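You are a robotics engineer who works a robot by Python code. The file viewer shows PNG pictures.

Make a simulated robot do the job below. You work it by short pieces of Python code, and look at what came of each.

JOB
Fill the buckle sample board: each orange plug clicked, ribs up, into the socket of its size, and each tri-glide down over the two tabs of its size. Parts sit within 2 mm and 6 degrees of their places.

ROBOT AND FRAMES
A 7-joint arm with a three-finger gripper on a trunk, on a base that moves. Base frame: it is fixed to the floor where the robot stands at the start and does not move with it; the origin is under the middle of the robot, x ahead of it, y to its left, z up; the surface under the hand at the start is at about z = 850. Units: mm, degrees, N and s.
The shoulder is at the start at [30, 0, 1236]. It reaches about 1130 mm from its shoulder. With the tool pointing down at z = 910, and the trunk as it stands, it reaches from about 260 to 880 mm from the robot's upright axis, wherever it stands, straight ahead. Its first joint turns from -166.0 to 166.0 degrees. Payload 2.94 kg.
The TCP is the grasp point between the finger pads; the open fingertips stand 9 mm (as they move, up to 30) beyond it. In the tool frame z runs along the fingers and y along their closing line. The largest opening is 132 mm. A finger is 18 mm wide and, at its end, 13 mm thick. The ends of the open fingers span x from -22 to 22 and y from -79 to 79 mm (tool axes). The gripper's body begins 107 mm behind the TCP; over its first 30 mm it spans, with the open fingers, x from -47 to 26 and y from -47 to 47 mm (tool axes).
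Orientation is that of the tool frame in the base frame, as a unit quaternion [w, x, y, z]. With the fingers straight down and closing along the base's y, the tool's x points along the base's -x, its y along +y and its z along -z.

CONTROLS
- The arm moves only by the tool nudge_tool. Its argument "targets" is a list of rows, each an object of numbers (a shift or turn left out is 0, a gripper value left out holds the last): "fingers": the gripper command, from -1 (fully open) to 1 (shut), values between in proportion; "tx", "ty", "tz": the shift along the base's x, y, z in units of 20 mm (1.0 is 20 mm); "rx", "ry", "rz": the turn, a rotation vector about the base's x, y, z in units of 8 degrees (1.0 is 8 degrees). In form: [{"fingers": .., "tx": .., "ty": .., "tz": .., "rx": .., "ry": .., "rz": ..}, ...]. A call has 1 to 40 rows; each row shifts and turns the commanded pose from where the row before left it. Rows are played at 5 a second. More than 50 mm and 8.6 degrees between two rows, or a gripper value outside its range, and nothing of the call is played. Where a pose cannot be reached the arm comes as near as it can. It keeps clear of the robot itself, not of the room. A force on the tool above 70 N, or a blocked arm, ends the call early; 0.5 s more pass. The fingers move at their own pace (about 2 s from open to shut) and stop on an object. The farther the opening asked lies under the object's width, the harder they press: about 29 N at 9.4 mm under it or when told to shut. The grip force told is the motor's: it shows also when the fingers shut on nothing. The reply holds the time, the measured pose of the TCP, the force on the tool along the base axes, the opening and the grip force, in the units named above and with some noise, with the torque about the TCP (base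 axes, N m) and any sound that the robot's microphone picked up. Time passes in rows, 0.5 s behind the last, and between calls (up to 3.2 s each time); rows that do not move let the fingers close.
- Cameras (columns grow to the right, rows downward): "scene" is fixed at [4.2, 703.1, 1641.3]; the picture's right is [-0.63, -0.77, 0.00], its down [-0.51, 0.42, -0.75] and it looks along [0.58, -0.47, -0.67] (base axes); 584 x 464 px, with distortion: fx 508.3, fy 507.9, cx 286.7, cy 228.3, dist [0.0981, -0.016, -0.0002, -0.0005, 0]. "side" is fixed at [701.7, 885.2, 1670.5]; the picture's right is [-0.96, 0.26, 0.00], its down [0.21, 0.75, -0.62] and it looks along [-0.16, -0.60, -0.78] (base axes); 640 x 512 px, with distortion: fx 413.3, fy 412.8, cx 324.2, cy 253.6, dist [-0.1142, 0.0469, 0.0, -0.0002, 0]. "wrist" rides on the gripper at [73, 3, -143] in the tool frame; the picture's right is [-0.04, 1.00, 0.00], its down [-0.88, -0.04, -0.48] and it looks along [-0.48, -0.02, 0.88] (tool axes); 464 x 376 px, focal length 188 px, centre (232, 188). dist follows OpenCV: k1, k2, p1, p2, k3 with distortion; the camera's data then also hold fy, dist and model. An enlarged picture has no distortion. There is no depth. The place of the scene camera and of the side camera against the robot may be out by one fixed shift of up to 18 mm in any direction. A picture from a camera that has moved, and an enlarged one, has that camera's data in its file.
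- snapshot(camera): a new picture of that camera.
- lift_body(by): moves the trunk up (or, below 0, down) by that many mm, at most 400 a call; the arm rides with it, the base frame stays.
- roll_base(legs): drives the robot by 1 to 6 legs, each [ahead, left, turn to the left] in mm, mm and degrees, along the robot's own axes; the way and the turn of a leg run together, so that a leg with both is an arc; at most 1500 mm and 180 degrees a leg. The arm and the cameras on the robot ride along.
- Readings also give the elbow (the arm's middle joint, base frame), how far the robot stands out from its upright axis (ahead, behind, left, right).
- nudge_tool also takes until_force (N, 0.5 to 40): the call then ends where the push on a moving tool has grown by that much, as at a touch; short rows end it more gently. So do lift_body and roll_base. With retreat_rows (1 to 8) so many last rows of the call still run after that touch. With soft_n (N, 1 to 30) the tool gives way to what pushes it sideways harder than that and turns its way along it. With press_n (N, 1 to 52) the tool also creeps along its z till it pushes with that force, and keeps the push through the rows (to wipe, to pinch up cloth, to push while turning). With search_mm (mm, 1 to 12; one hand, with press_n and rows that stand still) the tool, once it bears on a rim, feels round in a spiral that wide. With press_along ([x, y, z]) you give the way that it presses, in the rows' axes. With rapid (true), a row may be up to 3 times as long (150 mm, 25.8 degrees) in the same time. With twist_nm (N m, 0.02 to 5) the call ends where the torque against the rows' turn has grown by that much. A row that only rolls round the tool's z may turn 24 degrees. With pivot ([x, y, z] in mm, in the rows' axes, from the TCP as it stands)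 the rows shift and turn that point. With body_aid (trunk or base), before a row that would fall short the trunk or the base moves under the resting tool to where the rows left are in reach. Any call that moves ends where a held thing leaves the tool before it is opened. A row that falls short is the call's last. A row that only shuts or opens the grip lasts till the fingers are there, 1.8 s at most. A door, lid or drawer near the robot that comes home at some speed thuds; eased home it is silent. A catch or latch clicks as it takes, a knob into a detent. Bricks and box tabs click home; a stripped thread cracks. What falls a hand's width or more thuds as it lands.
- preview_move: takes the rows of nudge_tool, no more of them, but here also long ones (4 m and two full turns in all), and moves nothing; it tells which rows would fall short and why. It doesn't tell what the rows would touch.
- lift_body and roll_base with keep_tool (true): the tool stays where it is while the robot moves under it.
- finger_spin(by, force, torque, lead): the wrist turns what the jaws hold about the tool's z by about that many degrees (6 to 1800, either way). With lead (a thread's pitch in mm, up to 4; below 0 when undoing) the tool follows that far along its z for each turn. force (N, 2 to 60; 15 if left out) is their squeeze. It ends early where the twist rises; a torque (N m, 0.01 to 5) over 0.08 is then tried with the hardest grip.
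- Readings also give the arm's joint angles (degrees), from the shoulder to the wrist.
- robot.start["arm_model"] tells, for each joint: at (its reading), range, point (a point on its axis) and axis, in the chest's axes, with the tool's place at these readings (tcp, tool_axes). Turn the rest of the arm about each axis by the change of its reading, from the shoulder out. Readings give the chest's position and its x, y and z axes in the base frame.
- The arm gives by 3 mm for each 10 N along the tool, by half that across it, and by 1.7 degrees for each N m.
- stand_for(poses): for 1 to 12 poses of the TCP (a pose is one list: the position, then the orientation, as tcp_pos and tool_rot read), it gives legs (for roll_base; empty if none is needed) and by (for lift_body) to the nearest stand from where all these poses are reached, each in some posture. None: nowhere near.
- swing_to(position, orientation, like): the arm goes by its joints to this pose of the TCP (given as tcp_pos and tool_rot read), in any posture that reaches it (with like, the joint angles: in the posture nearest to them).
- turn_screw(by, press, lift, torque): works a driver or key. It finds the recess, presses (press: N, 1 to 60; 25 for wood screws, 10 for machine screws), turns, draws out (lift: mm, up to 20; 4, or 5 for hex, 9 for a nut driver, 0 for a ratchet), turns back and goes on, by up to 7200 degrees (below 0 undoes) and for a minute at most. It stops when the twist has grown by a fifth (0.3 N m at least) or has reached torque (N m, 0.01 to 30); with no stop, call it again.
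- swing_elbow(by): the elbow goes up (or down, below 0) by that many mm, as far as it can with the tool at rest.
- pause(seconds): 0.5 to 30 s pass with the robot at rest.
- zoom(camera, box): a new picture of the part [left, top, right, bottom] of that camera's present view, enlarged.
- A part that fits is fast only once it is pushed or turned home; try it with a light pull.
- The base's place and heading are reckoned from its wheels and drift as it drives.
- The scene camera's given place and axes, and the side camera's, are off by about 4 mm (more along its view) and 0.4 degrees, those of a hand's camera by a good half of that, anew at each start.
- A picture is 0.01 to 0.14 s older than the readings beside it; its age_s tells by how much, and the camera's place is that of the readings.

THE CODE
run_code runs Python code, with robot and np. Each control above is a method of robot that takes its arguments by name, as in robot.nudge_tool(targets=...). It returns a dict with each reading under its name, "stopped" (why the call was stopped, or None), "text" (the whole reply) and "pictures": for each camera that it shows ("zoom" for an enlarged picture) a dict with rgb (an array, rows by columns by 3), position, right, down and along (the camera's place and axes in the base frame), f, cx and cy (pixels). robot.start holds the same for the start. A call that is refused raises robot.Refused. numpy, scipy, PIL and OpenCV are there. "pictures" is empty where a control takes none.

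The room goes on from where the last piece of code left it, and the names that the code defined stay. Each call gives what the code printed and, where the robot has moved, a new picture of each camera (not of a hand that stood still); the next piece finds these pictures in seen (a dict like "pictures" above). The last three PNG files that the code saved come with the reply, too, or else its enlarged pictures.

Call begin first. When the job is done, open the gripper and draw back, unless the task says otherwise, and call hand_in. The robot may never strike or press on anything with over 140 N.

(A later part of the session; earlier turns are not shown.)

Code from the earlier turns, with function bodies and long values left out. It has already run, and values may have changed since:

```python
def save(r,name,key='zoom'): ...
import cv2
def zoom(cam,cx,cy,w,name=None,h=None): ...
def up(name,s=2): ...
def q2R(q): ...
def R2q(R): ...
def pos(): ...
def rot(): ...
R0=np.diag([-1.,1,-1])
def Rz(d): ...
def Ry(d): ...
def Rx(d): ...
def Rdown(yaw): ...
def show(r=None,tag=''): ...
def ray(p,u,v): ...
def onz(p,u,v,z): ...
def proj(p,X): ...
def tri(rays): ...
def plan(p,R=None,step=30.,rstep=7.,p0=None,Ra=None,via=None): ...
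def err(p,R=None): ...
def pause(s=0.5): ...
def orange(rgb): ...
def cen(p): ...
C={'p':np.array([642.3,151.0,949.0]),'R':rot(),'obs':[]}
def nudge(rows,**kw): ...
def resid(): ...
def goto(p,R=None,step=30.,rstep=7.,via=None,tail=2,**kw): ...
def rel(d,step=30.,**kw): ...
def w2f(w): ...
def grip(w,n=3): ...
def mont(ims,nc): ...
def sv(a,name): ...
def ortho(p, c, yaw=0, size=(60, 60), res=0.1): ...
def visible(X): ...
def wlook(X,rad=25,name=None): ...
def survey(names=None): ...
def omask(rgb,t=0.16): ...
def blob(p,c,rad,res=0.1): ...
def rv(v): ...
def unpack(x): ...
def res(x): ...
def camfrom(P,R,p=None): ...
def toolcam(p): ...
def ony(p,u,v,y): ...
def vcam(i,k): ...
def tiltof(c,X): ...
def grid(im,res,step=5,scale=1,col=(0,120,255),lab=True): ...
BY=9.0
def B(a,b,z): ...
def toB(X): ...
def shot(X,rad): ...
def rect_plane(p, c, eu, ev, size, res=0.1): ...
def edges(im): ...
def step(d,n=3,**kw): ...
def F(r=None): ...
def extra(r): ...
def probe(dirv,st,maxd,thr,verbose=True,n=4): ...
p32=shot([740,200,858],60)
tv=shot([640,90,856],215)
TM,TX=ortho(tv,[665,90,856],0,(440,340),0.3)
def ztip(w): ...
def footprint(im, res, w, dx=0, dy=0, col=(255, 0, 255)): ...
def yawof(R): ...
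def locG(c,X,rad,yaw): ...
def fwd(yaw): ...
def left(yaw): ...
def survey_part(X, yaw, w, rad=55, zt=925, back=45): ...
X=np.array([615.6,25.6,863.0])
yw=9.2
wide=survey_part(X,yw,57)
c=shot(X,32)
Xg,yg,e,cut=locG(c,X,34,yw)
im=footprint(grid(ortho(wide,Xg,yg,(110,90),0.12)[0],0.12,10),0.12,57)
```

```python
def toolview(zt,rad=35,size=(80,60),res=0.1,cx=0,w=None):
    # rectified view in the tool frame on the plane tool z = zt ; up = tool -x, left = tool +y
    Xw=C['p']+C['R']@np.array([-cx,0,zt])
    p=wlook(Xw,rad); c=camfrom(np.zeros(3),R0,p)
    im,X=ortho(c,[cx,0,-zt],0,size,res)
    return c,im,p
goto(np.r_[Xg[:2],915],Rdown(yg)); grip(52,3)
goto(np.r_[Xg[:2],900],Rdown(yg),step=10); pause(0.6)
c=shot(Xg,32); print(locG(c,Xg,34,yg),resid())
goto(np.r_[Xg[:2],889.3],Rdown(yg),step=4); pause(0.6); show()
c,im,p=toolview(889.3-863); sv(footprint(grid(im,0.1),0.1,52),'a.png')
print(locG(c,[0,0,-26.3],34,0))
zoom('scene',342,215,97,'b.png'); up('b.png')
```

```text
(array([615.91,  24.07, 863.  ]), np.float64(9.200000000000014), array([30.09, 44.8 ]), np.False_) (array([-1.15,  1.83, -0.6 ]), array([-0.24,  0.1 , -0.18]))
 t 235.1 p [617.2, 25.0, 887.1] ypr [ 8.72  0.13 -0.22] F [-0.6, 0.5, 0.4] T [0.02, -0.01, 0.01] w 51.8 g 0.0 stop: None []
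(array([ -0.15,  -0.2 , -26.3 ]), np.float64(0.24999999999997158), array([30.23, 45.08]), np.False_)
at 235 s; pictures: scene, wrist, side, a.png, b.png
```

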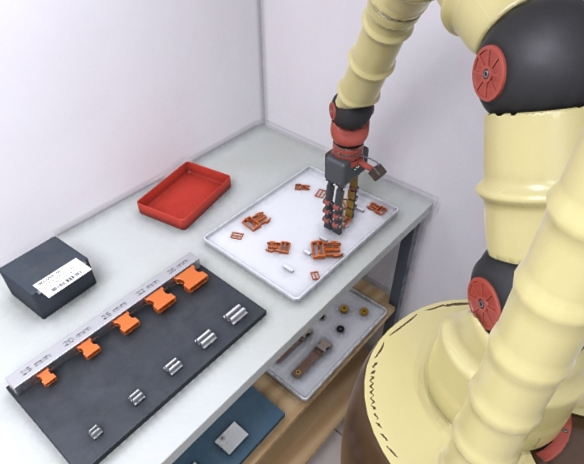

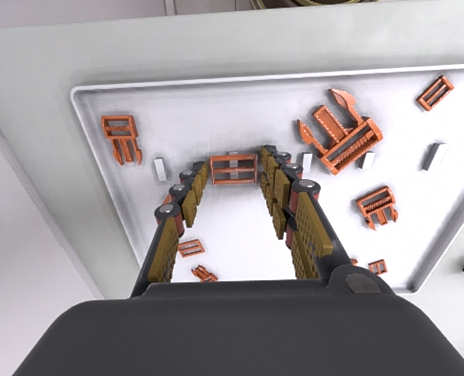

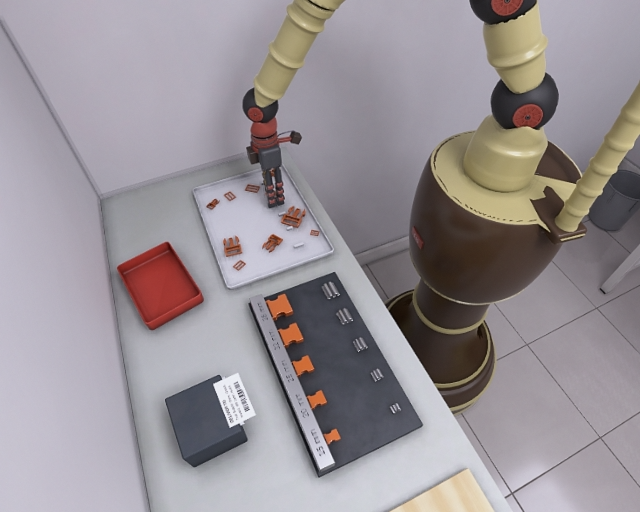

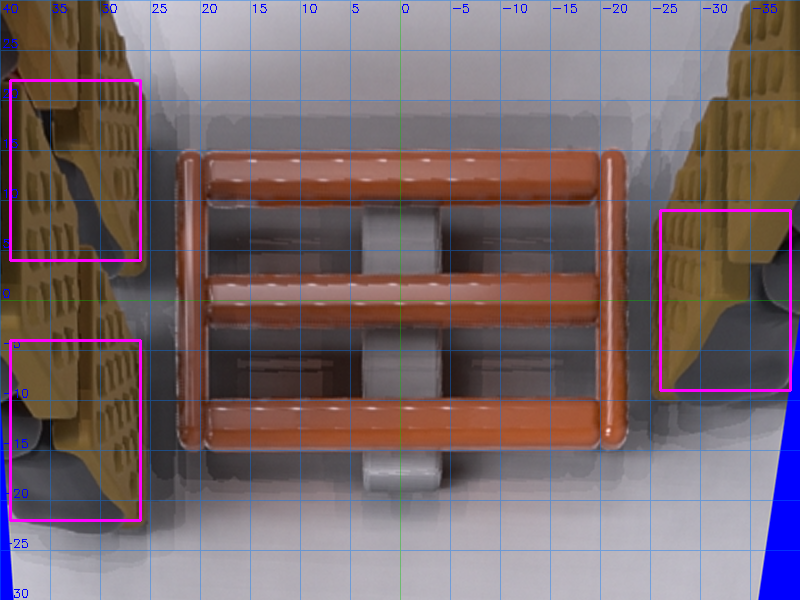

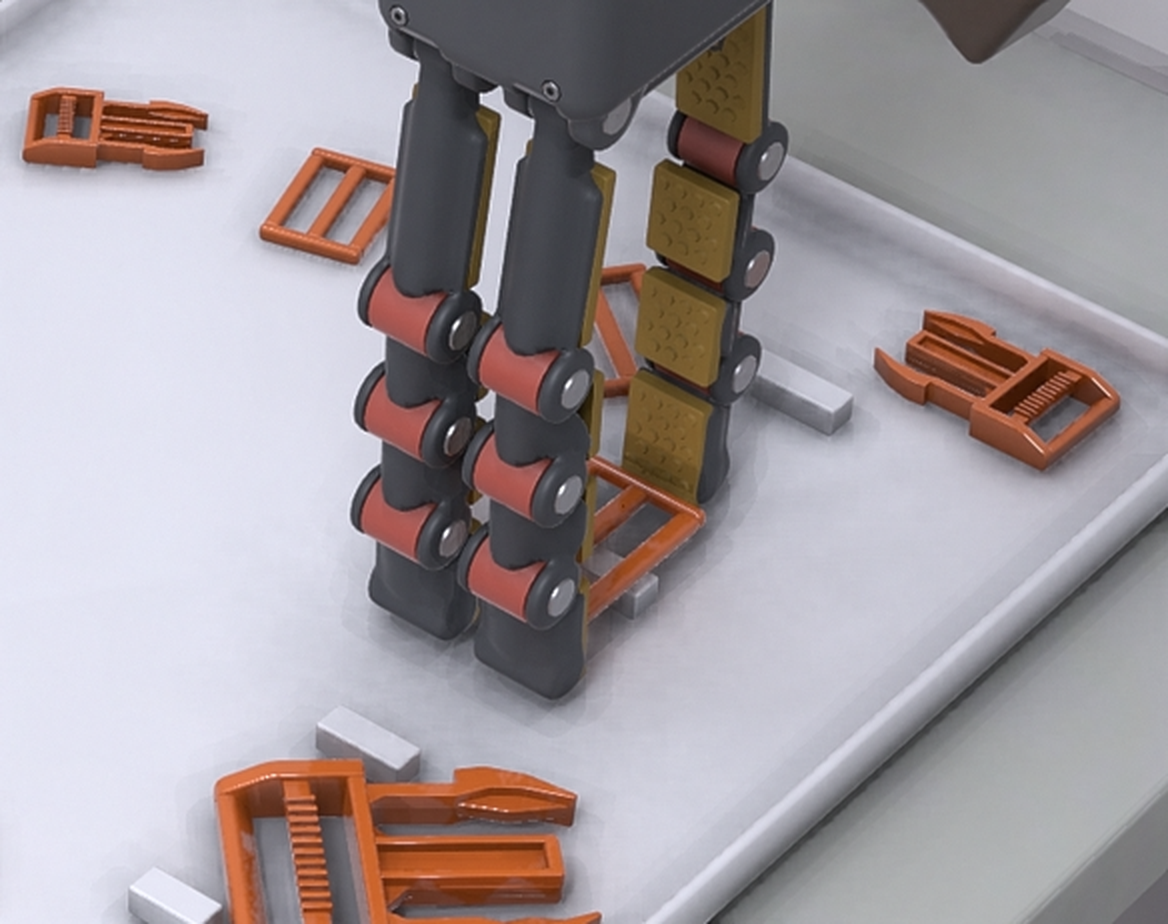

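```python
r=grip(46,3); show()
r=grip(40,5); show()
rel([0,0,12],step=3); show()
c,im,p=toolview(26.3); sv(grid(im,0.1),'a.png'); print(locG(c,[0,0,-26.3],34,0))
zoom('scene',342,210,97,'b.png'); up('b.png')
```

```text
t 236.5 p [616.9, 26.2, 887.1] ypr [ 8.83  0.24 -0.1 ] F [-0.3, -1.0, -0.5] T [-0.01, -0.02, -0.02] w 45.5 g 0.1 stop: None []
 t 238.5 p [617.2, 26.0, 887.5] ypr [ 8.72 -0.2  -0.36] F [0.1, -1.1, 2.4] T [-0.05, -0.01, 0.0] w 44.7 g 13.5 stop: None []
 t 239.8 p [616.0, 25.0, 899.2] ypr [ 8.72 -0.09 -0.35] F [0.1, 0.9, -0.6] T [-0.01, -0.01, -0.06] w 44.7 g 13.4 stop: None []
(array([  3.17,   3.14, -26.3 ]), np.float64(-8.0), array([54.96, 73.14]), np.False_)
at 240 s; pictures: scene, wrist, side, a.png, b.png
```

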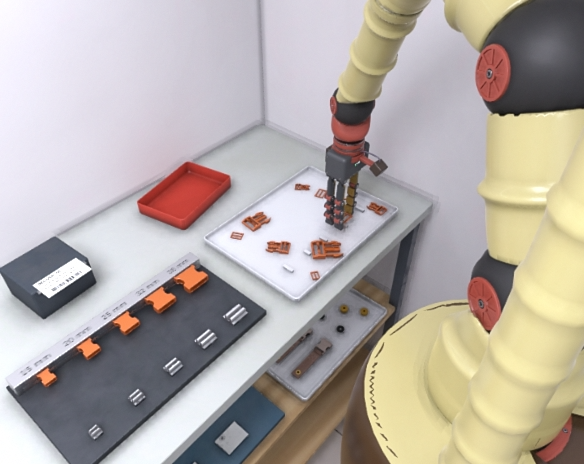

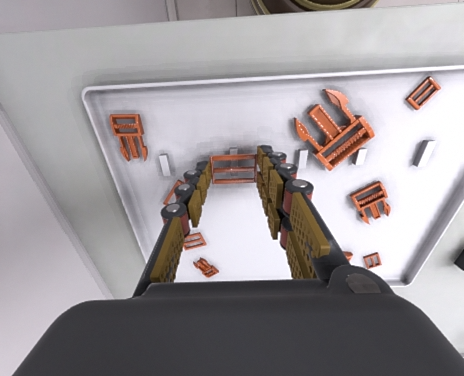

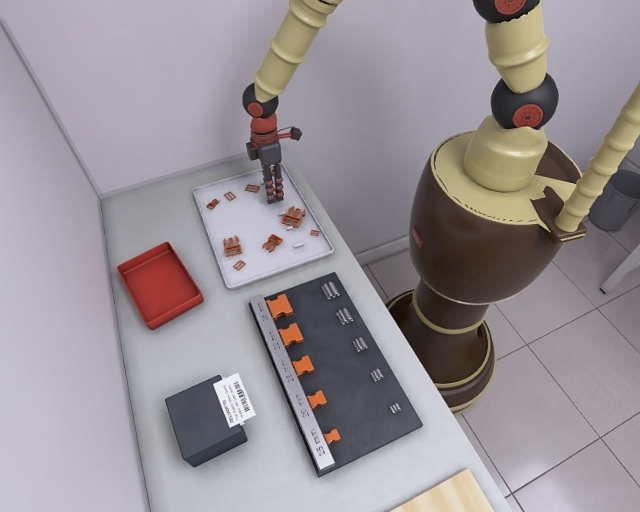

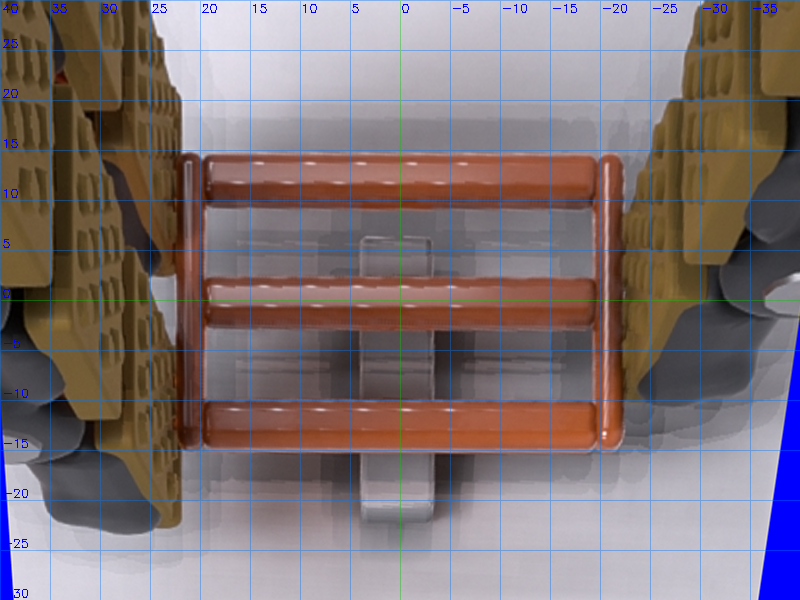

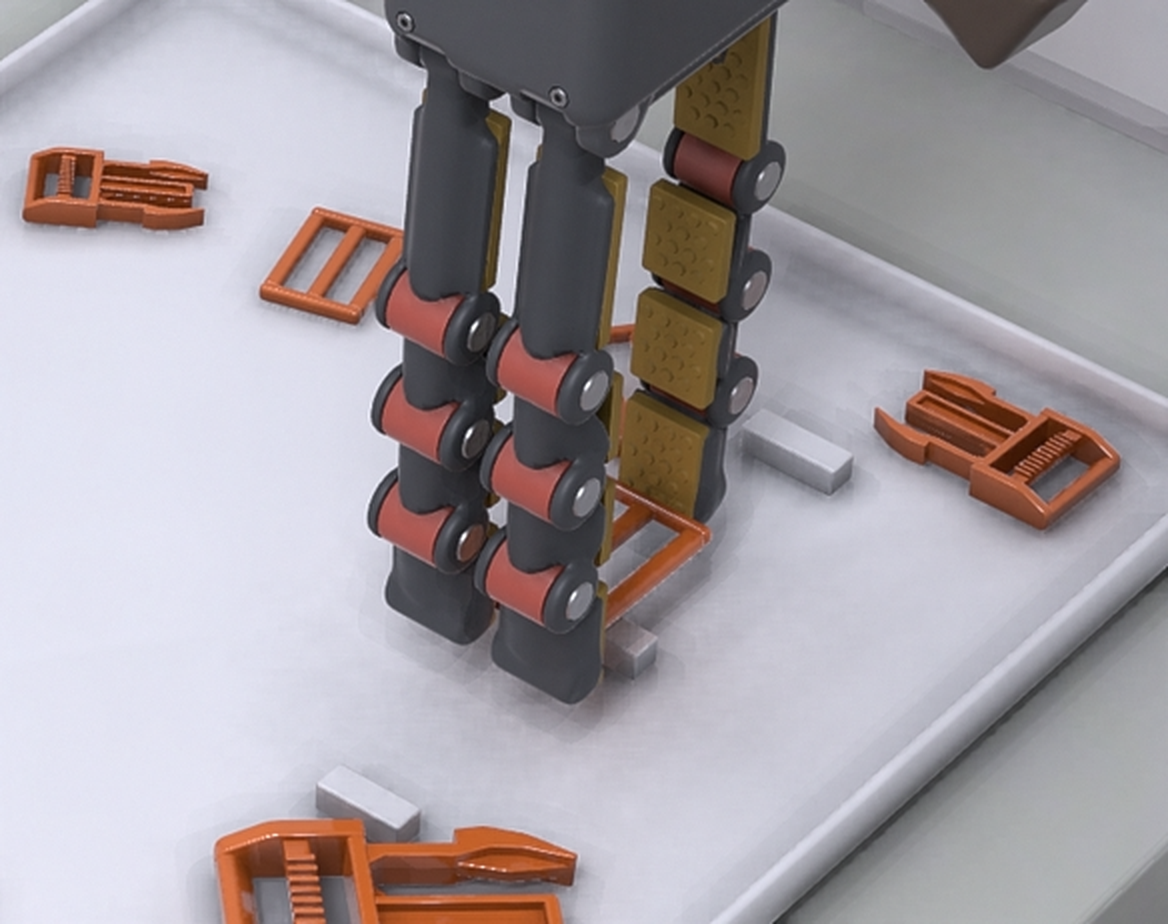

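```python
TABTOP=881.2; PLATE=871.1
TB={38:(-78.8,-140.6),32:(-78.6,-66.3),25:(-78.5,8.2),20:(-79,83.3),15:(-79.5,158.5)}
rel([0,0,60])
goto(B(*TB[38],960),Rdown(BY))
goto(B(*TB[38],914),Rdown(BY),step=10); pause(0.6); show(); print(resid())
def hoverview(zp,name='a.png',size=(60,44),res=0.06):
    # left: rectified on the held part's plane; right: on the tab tops
    zt=C['p'][2]-TABTOP
    p=wlook(C['p']+C['R']@np.array([0,0,zp]),28); c=camfrom(np.zeros(3),R0,p)
    a=grid(ortho(c,[0,0,-zp],0,size,res)[0],res); b=grid(ortho(c,[0,0,-zt],0,size,res)[0],res)
    sv(mont([a,b],1),name); return c
c=hoverview(26.3)
zoom('scene',235,305,97,'b.png'); up('b.png')
```

```text
t 247.3 p [544.7, 380.2, 912.2] ypr [ 8.83 -0.08 -0.47] F [-0.1, -0.5, -0.3] T [0.04, 0.01, 0.0] w 44.7 g 13.0 stop: None []
(array([ 0.54,  1.4 , -1.8 ]), array([-0.45, -0.15, -0.17]))
at 247 s; pictures: scene, wrist, side, a.png, b.png
```

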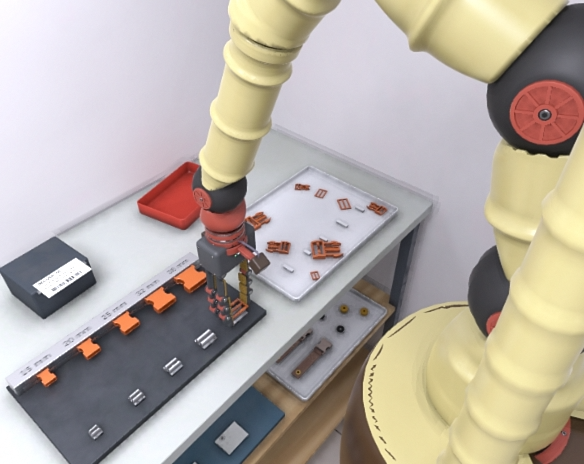

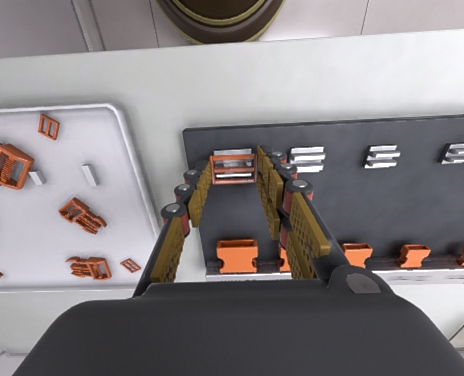

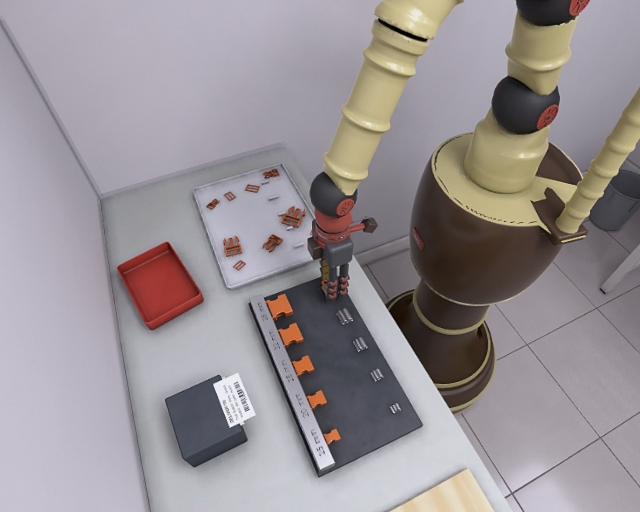

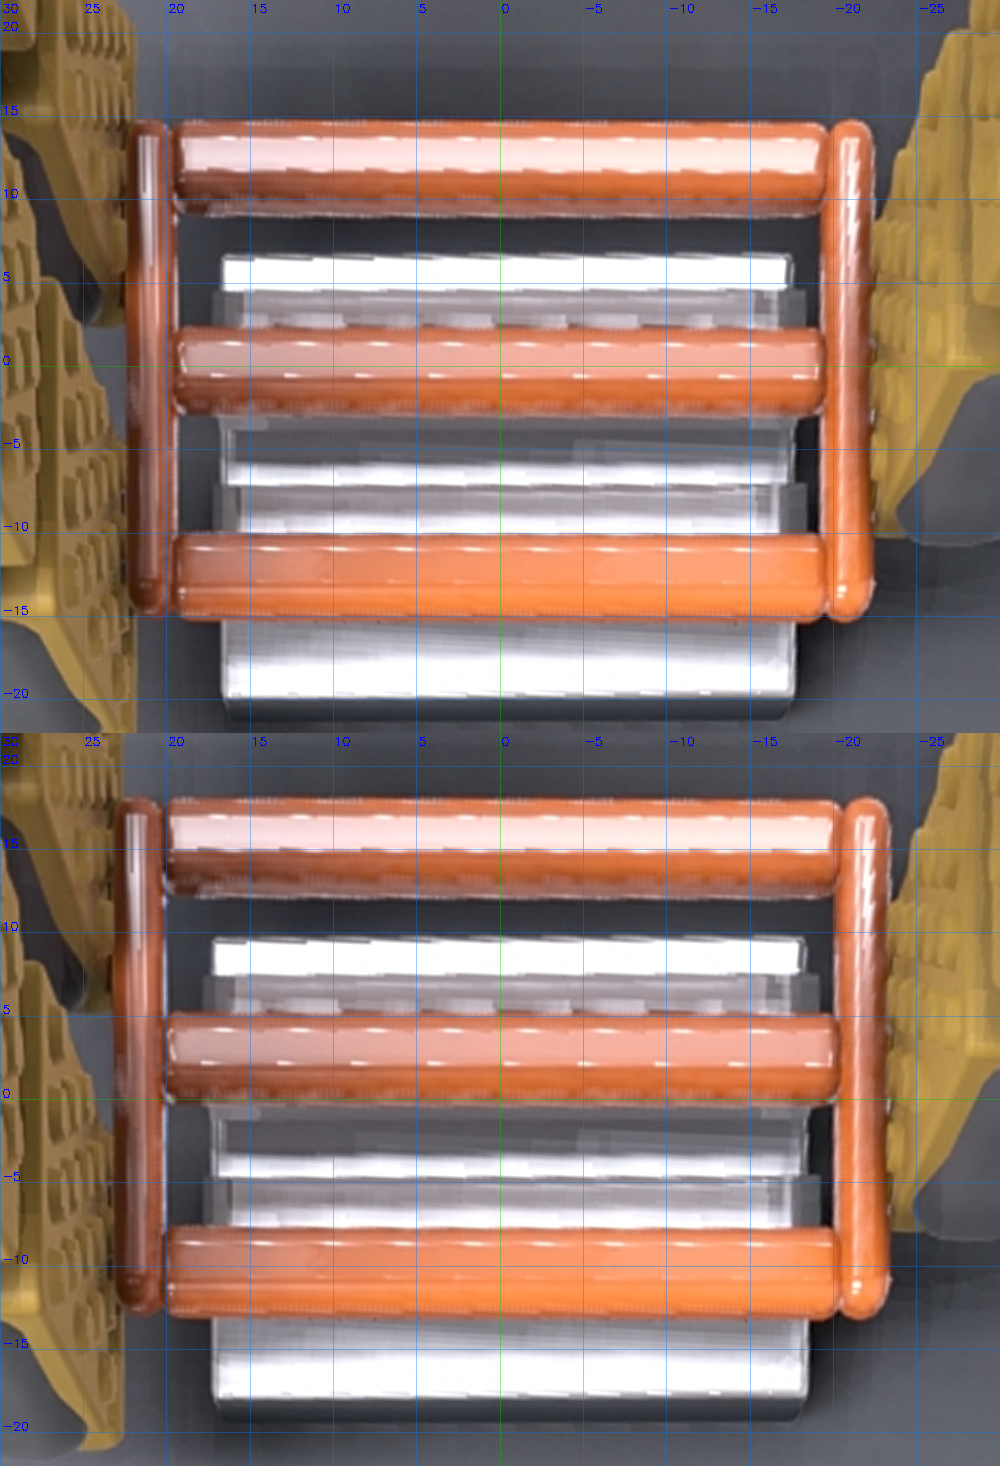

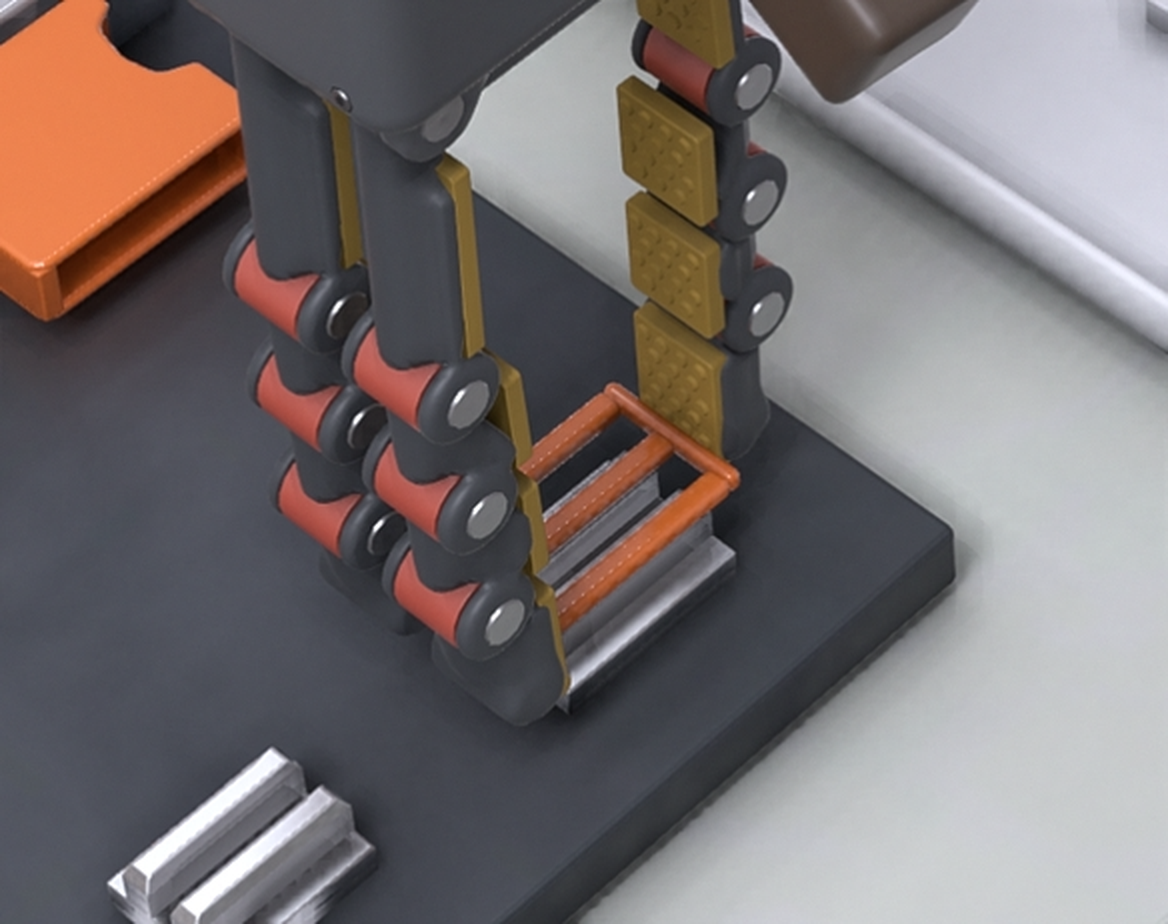

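```python
def tstep(f,l,z,n=3):
    y=yawof(C['R']); return step(fwd(y)*f+left(y)*l+[0,0,z],n)
tstep(-0.5,-0.5,-3)
lg=probe([0,0,-1],1.0,15,3,n=3)
c=hoverview(26.3)
zoom('scene',235,305,97,'b.png'); up('b.png')
```

```text
cmd [543.75 378.23 910.  ] read [543.9 379.2 908.2] F [-0.27  0.01  0.03] []
  cmd [543.75 378.23 909.  ] read [543.9 379.3 908.3] F [ 0.05 -0.21 -0.36] []
  cmd [543.75 378.23 908.  ] read [545.5 379.3 906.7] F [-0.31  0.18 -0.54] []
  cmd [543.75 378.23 907.  ] read [545.  378.3 905.4] F [-0.54 -0.46 -0.02] []
  cmd [543.75 378.23 906.  ] read [544.6 378.6 904.5] F [ 0.15 -0.71  0.24] []
  cmd [543.75 378.23 905.  ] read [544.5 378.8 904.1] F [ 1.47 -1.67  0.82] []
  cmd [543.75 378.23 904.  ] read [545.5 378.1 902.3] F [ 0.02 -1.5  -0.46] []
  cmd [543.75 378.23 903.  ] read [546.2 378.4 902.2] F [-0.37 -0.61 -0.17] []
  cmd [543.75 378.23 902.  ] read [544.7 379.4 900.2] F [ 0.44 -2.63  0.51] []
  cmd [543.75 378.23 901.  ] read [544.7 379.6 900.2] F [ 1.05 -1.57  0.61] []
  cmd [543.75 378.23 900.  ] read [545.1 379.  898.6] F [ 0.44 -0.96  2.58] []
  cmd [543.75 378.23 899.  ] read [545.  379.  898.6] F [ 0.63 -2.55  4.1 ] []
at 260 s; pictures: scene, wrist, side, a.png, b.png
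```

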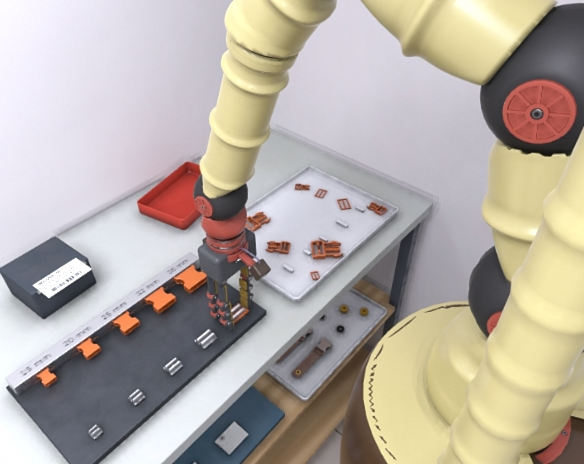

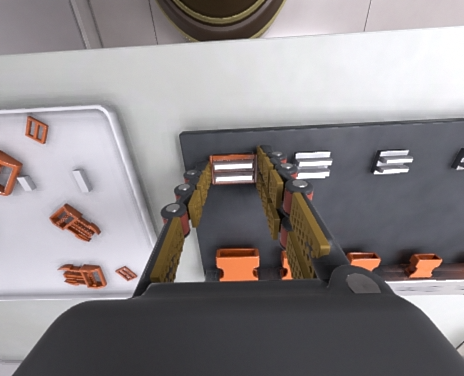

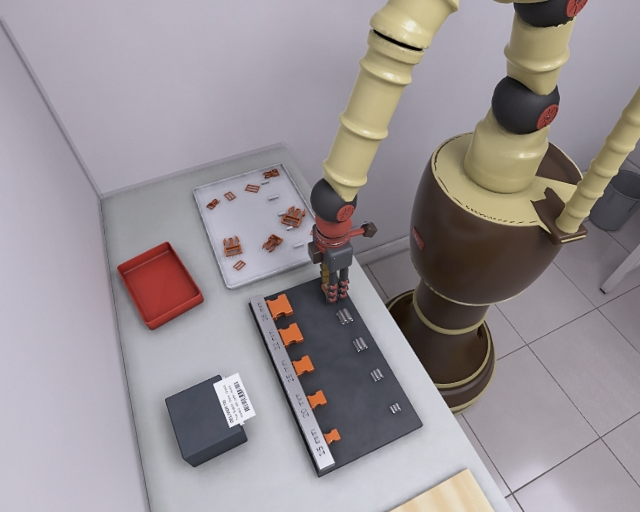

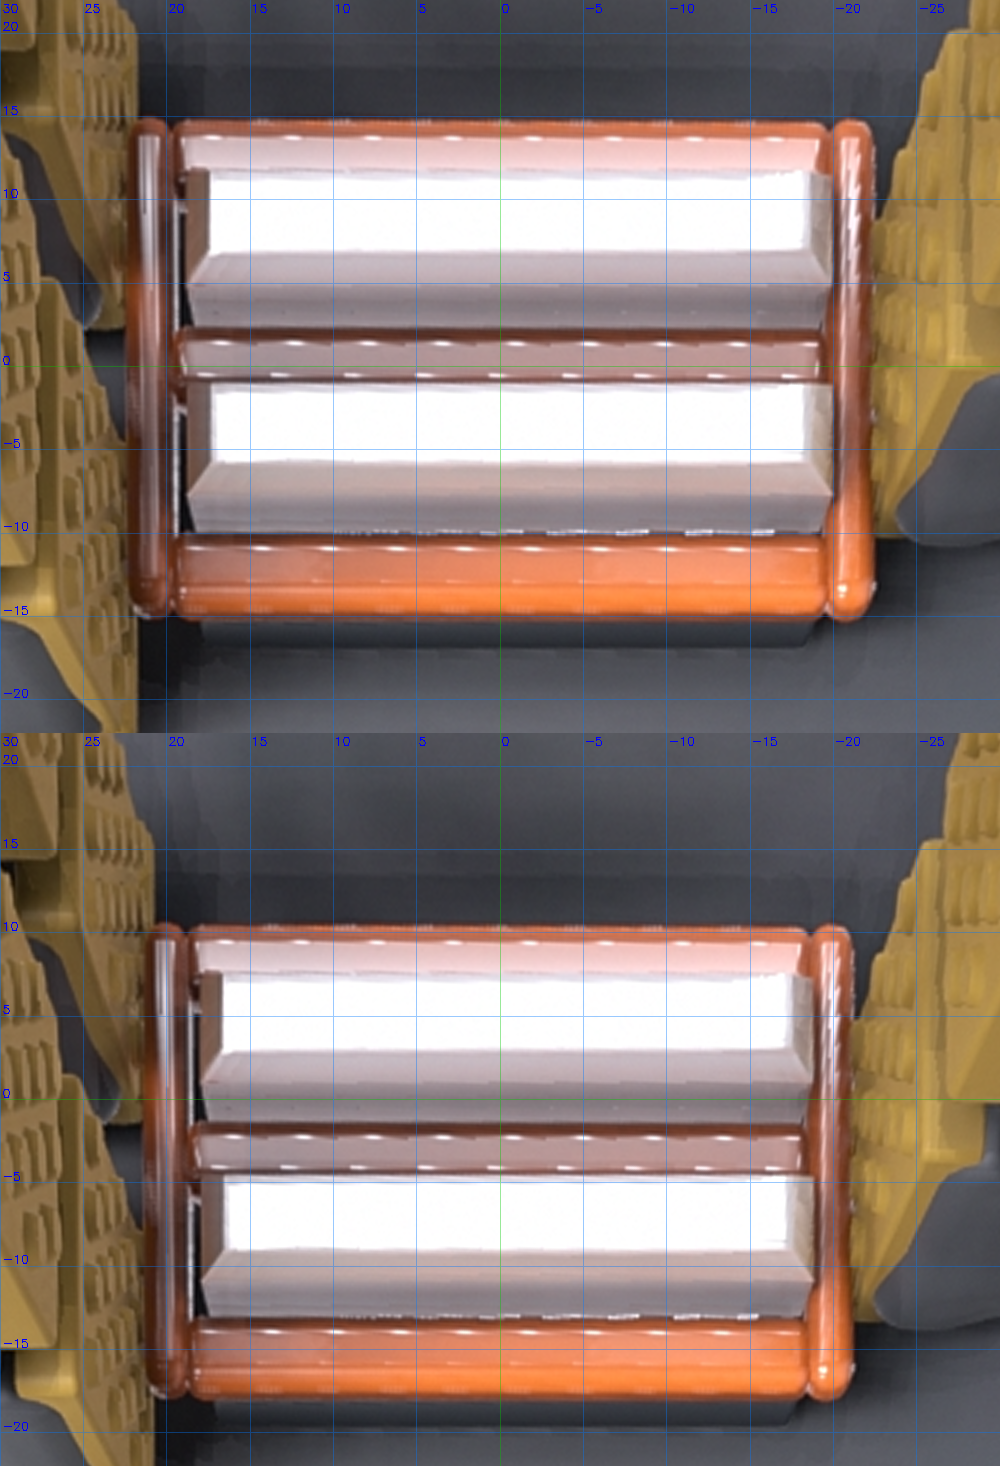

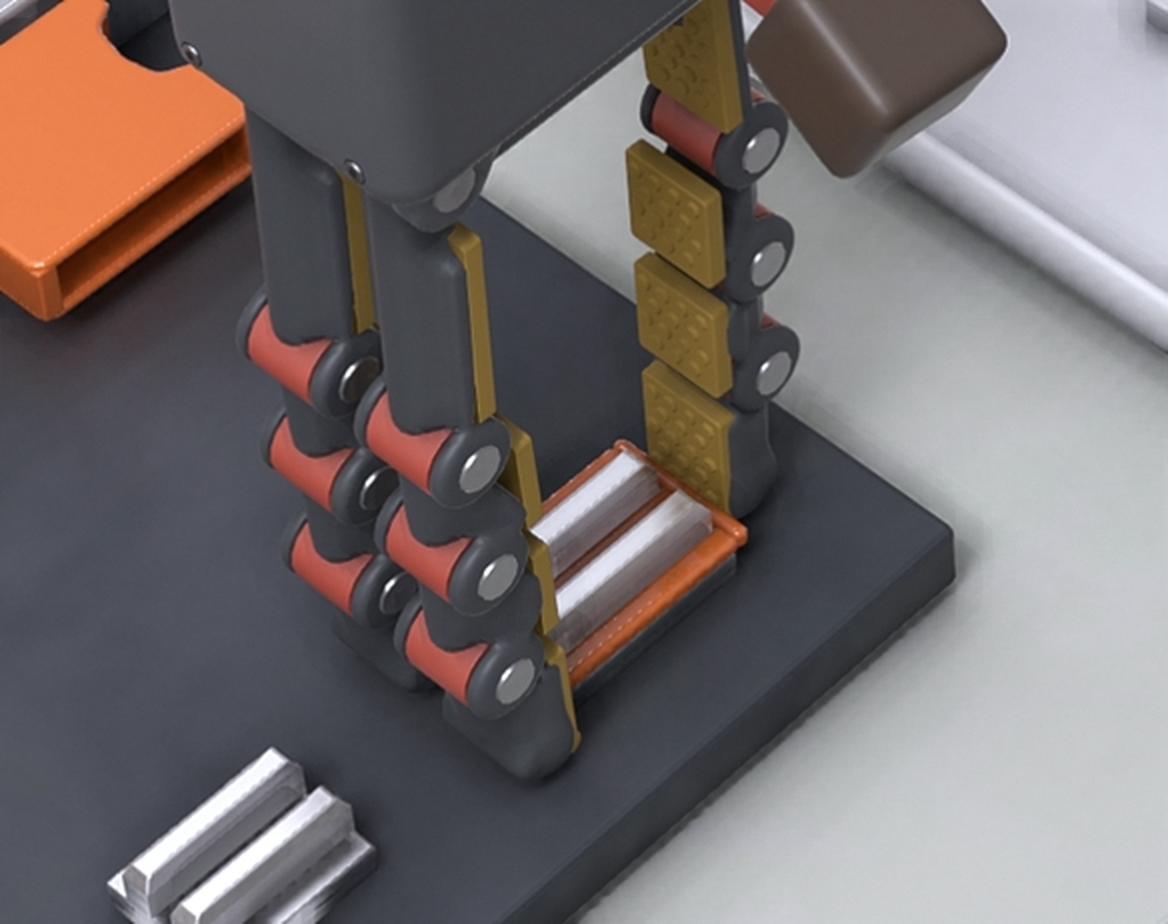

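```python
tstep(0,-0.5,1.0); grip(53,5); show()
rel([0,0,25],step=5); rel([0,0,40])
zoom('scene',225,322,97,'b.png'); up('b.png')
goto([640,100,970],Rdown(0)); grip(132,1)
X=np.array([664.8,-31.5,856.3]); yw=61.4
wide=survey_part(X,yw,50); c=shot(X,30)
Xg,yg,e,cut=locG(c,X,30,yw); print(Xg,yg,e,cut,resid())
im=footprint(grid(ortho(wide,Xg,yg,(110,90),0.12)[0],0.12,10),0.12,46); sv(im,'a.png')
```

```text
t 262.5 p [544.2, 380.2, 899.0] ypr [ 8.83  0.04 -0.57] F [0.1, 0.3, 0.0] T [-0.01, 0.01, 0.0] w 53.1 g 0.0 stop: None []
[665.04 -33.4  856.3 ] 61.399999999999544 [26.56 38.87] False (array([-0.14,  1.19, -1.7 ]), array([-0.02, -0.41, -0.22]))
at 273 s; pictures: scene, wrist, side, b.png, a.png
```

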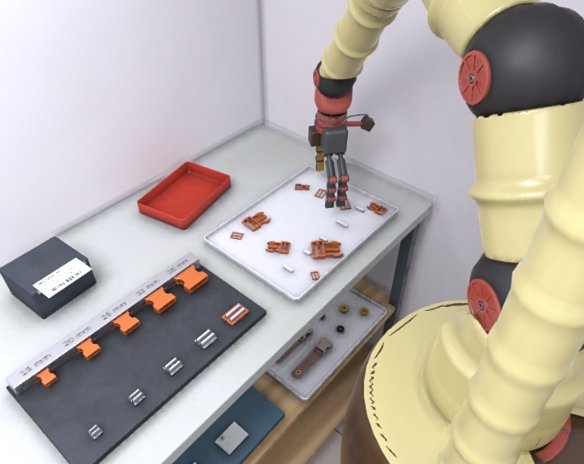

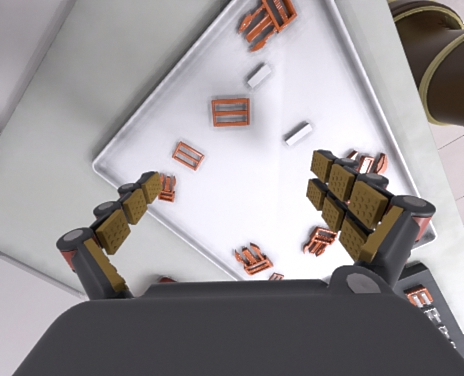

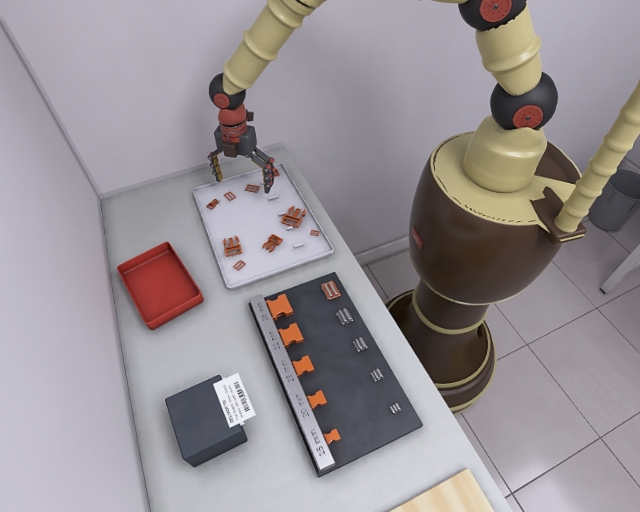

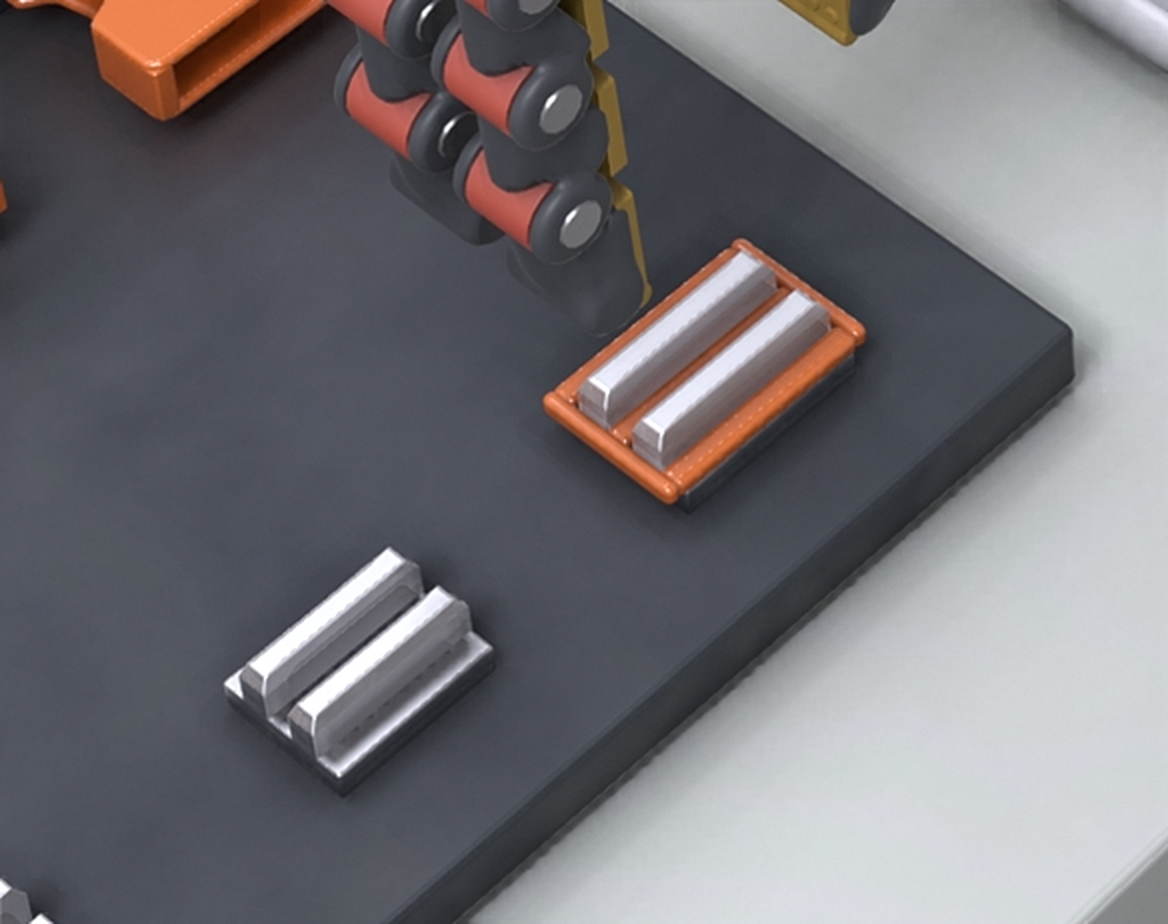

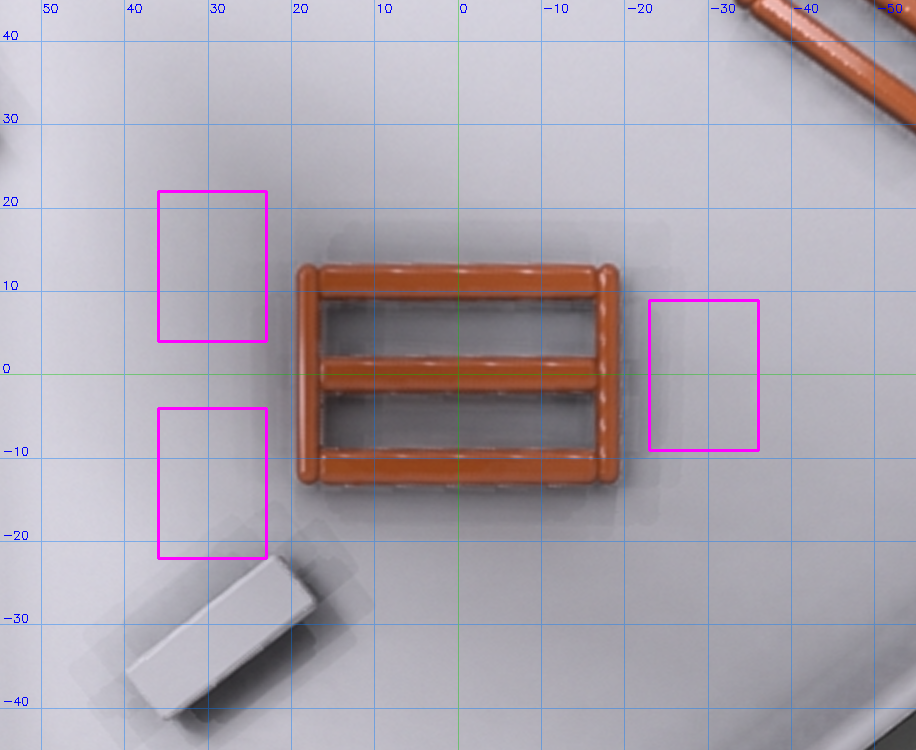

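```python
yw=61.4-180
goto([665,-20,950],Rdown(-30)); 
wide=survey_part(Xg,yw,50); c=shot(Xg,30)
Xg,yg,e,cut=locG(c,Xg,30,yw); print(Xg,yg,e,cut,resid())
im=footprint(grid(ortho(wide,Xg,yg,(110,90),0.12)[0],0.12,10),0.12,46); sv(im,'a.png')
goto(np.r_[Xg[:2],915],Rdown(yg)); grip(46,3)
goto(np.r_[Xg[:2],893],Rdown(yg),step=10); pause(0.6)
c,im,p=toolview(893-856.3); sv(footprint(grid(im,0.1),0.1,46),'b.png'); print(locG(c,[0,0,856.3-893],30,0),resid())
```

```text
[665.28 -32.6  856.3 ] -118.75000000000044 [26.5  38.78] False (array([-0.1 ,  0.01, -1.6 ]), array([ 0.34,  0.33, -0.06]))
(array([  0.05,   1.9 , -36.7 ]), np.float64(-2.842170943040401e-14), array([27. , 38.7]), np.False_) (array([-1.88,  0.9 , -1.9 ]), array([ 0.28,  0.43, -0.07]))
at 285 s; pictures: scene, wrist, side, a.png, b.png
```

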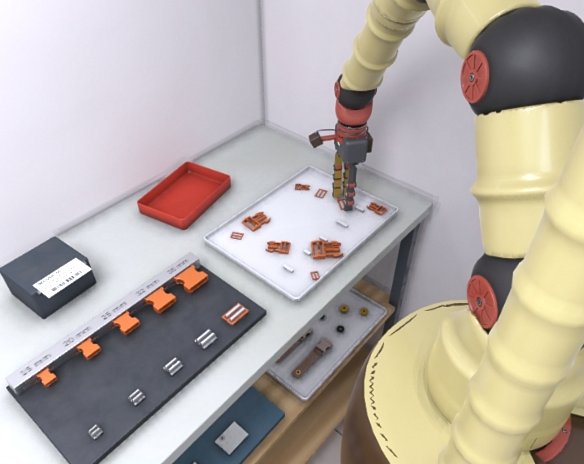

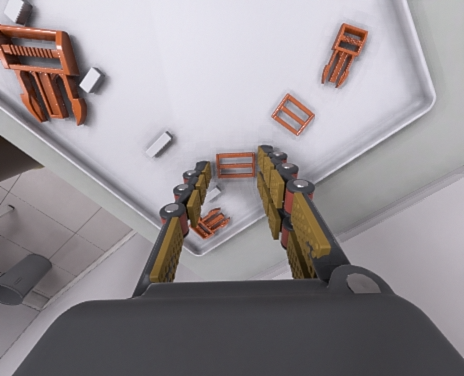

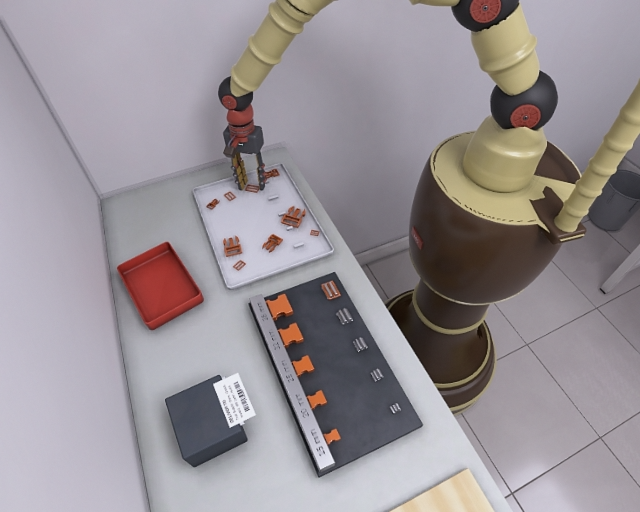

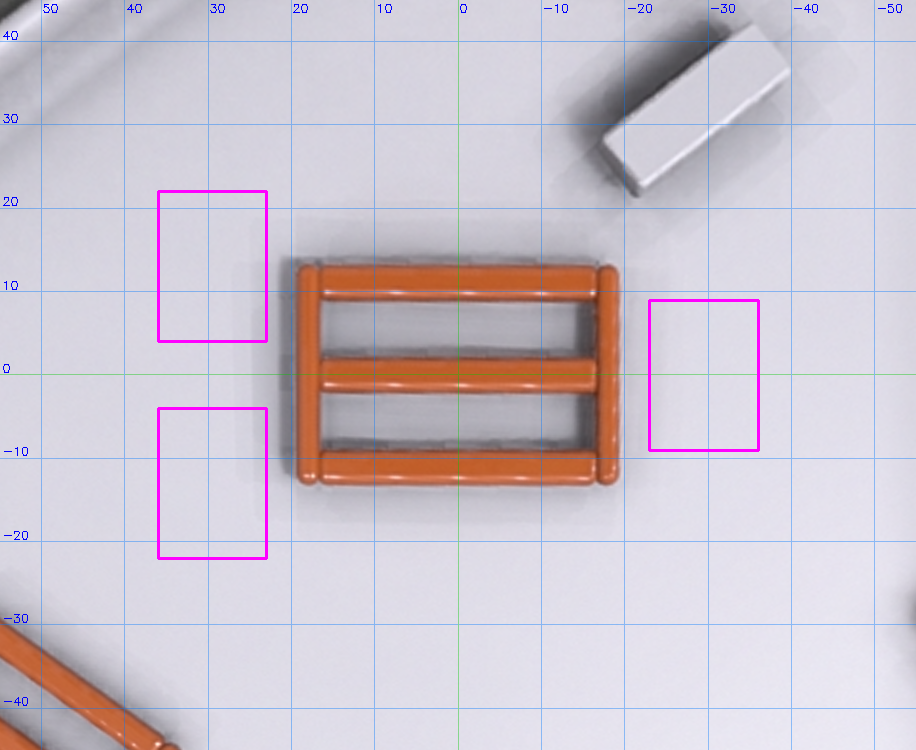

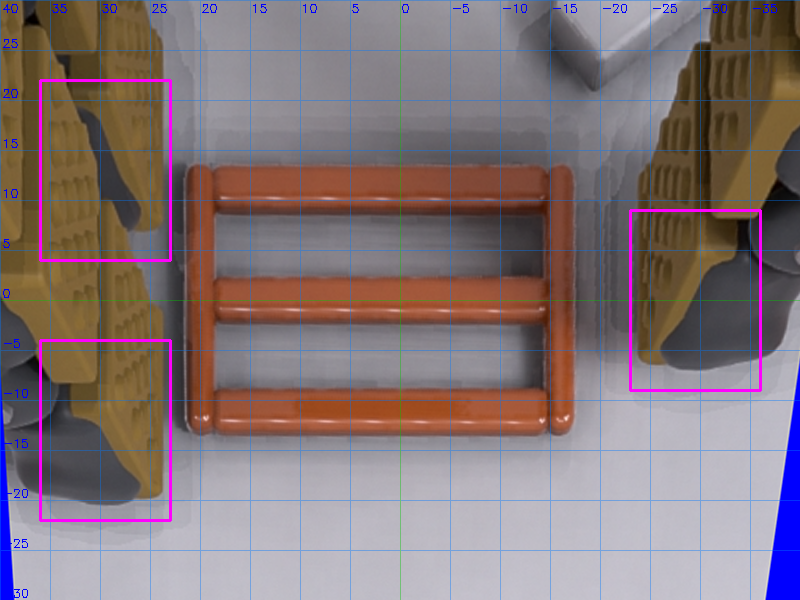

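```python
tstep(0,1.7,-6)
c,im,p=toolview(C['p'][2]-856.3); print(locG(c,[0,0,856.3-C['p'][2]],30,0))
lg=probe([0,0,-1],0.6,4.8,1.2)
c,im,p=toolview(28.3); print(locG(c,[0,0,-28.3],30,0)); sv(footprint(grid(im,0.1),0.1,46),'b.png')
```

```text
(array([  0.3,   0. , -30.7]), np.float64(-2.842170943040401e-14), array([26.9, 38.9]), np.False_)
  cmd [666.77 -33.42 886.4 ] read [666.2 -33.9 885. ] F [-0.26  0.24  0.07] []
  cmd [666.77 -33.42 885.8 ] read [666.4 -32.2 884.3] F [0.44 0.11 0.58] []
  cmd [666.77 -33.42 885.2 ] read [666.4 -32.2 884.3] F [-0.08 -0.39  0.27] []
  cmd [666.77 -33.42 884.6 ] read [666.6 -32.3 884.2] F [-0.56  0.92  2.22] []
(array([ -0.65,  -1.5 , -28.3 ]), np.float64(-2.842170943040401e-14), array([26.8, 38.7]), np.False_)
at 292 s; pictures: scene, wrist, side, b.png
```

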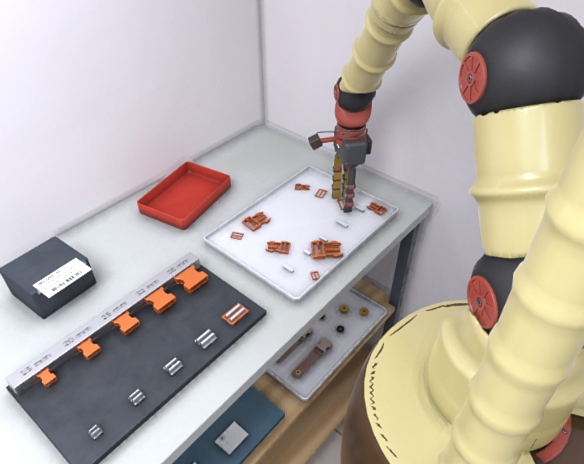

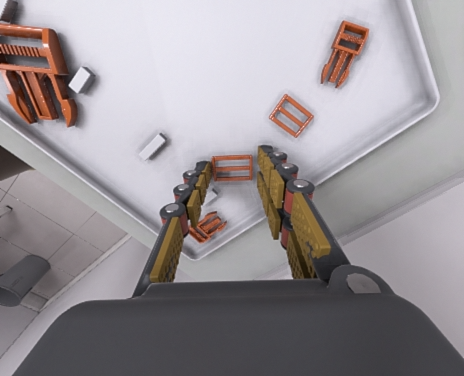

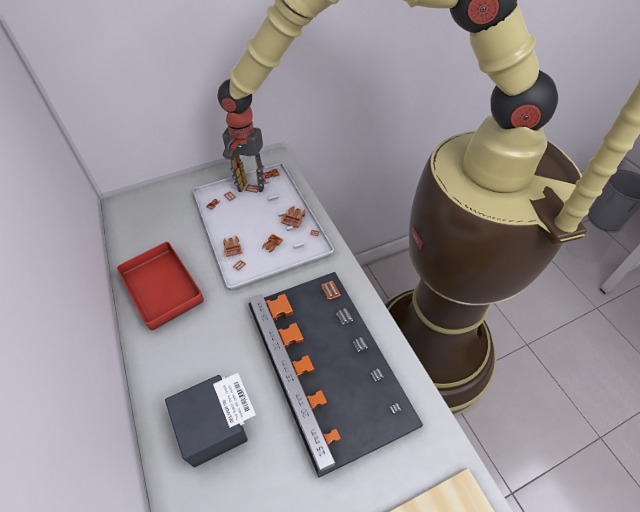

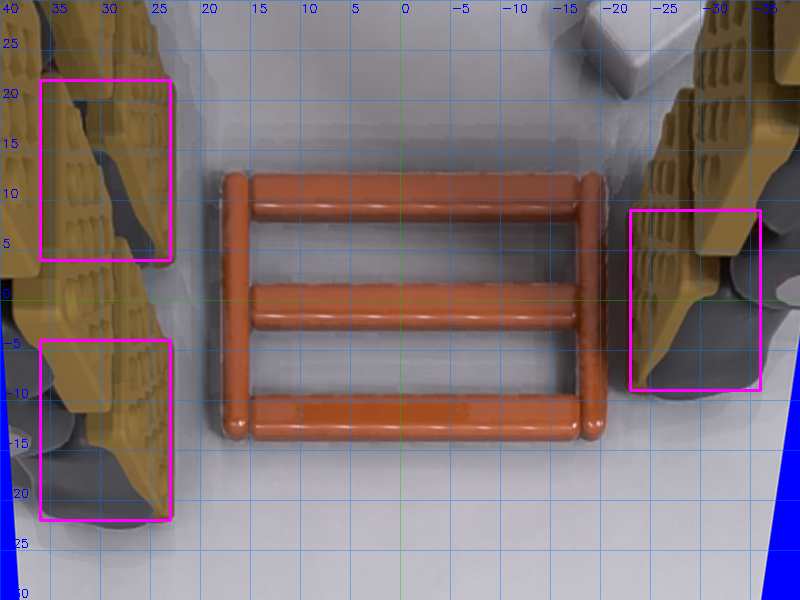

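```python
r=grip(40,3); show()
r=grip(34,5); show()
rel([0,0,12],step=3); show()
c,im,p=toolview(28.3); sv(grid(im,0.1),'a.png')
```

```text
t 293.6 p [665.5, -34.4, 884.5] ypr [-118.82    0.17   -0.3 ] F [0.2, 0.5, 2.6] T [-0.06, -0.06, 0.06] w 40.3 g 0.8 stop: None []
 t 295.4 p [665.0, -34.1, 884.5] ypr [-118.82    0.17   -0.3 ] F [1.8, -0.2, 2.8] T [-0.02, -0.03, -0.03] w 38.9 g 13.9 stop: None []
 t 296.7 p [667.4, -34.1, 896.6] ypr [-118.82   -0.02   -0.41] F [0.1, -0.9, 0.6] T [0.03, -0.01, 0.01] w 38.9 g 13.9 stop: None []
at 297 s; pictures: scene, wrist, side, a.png
```

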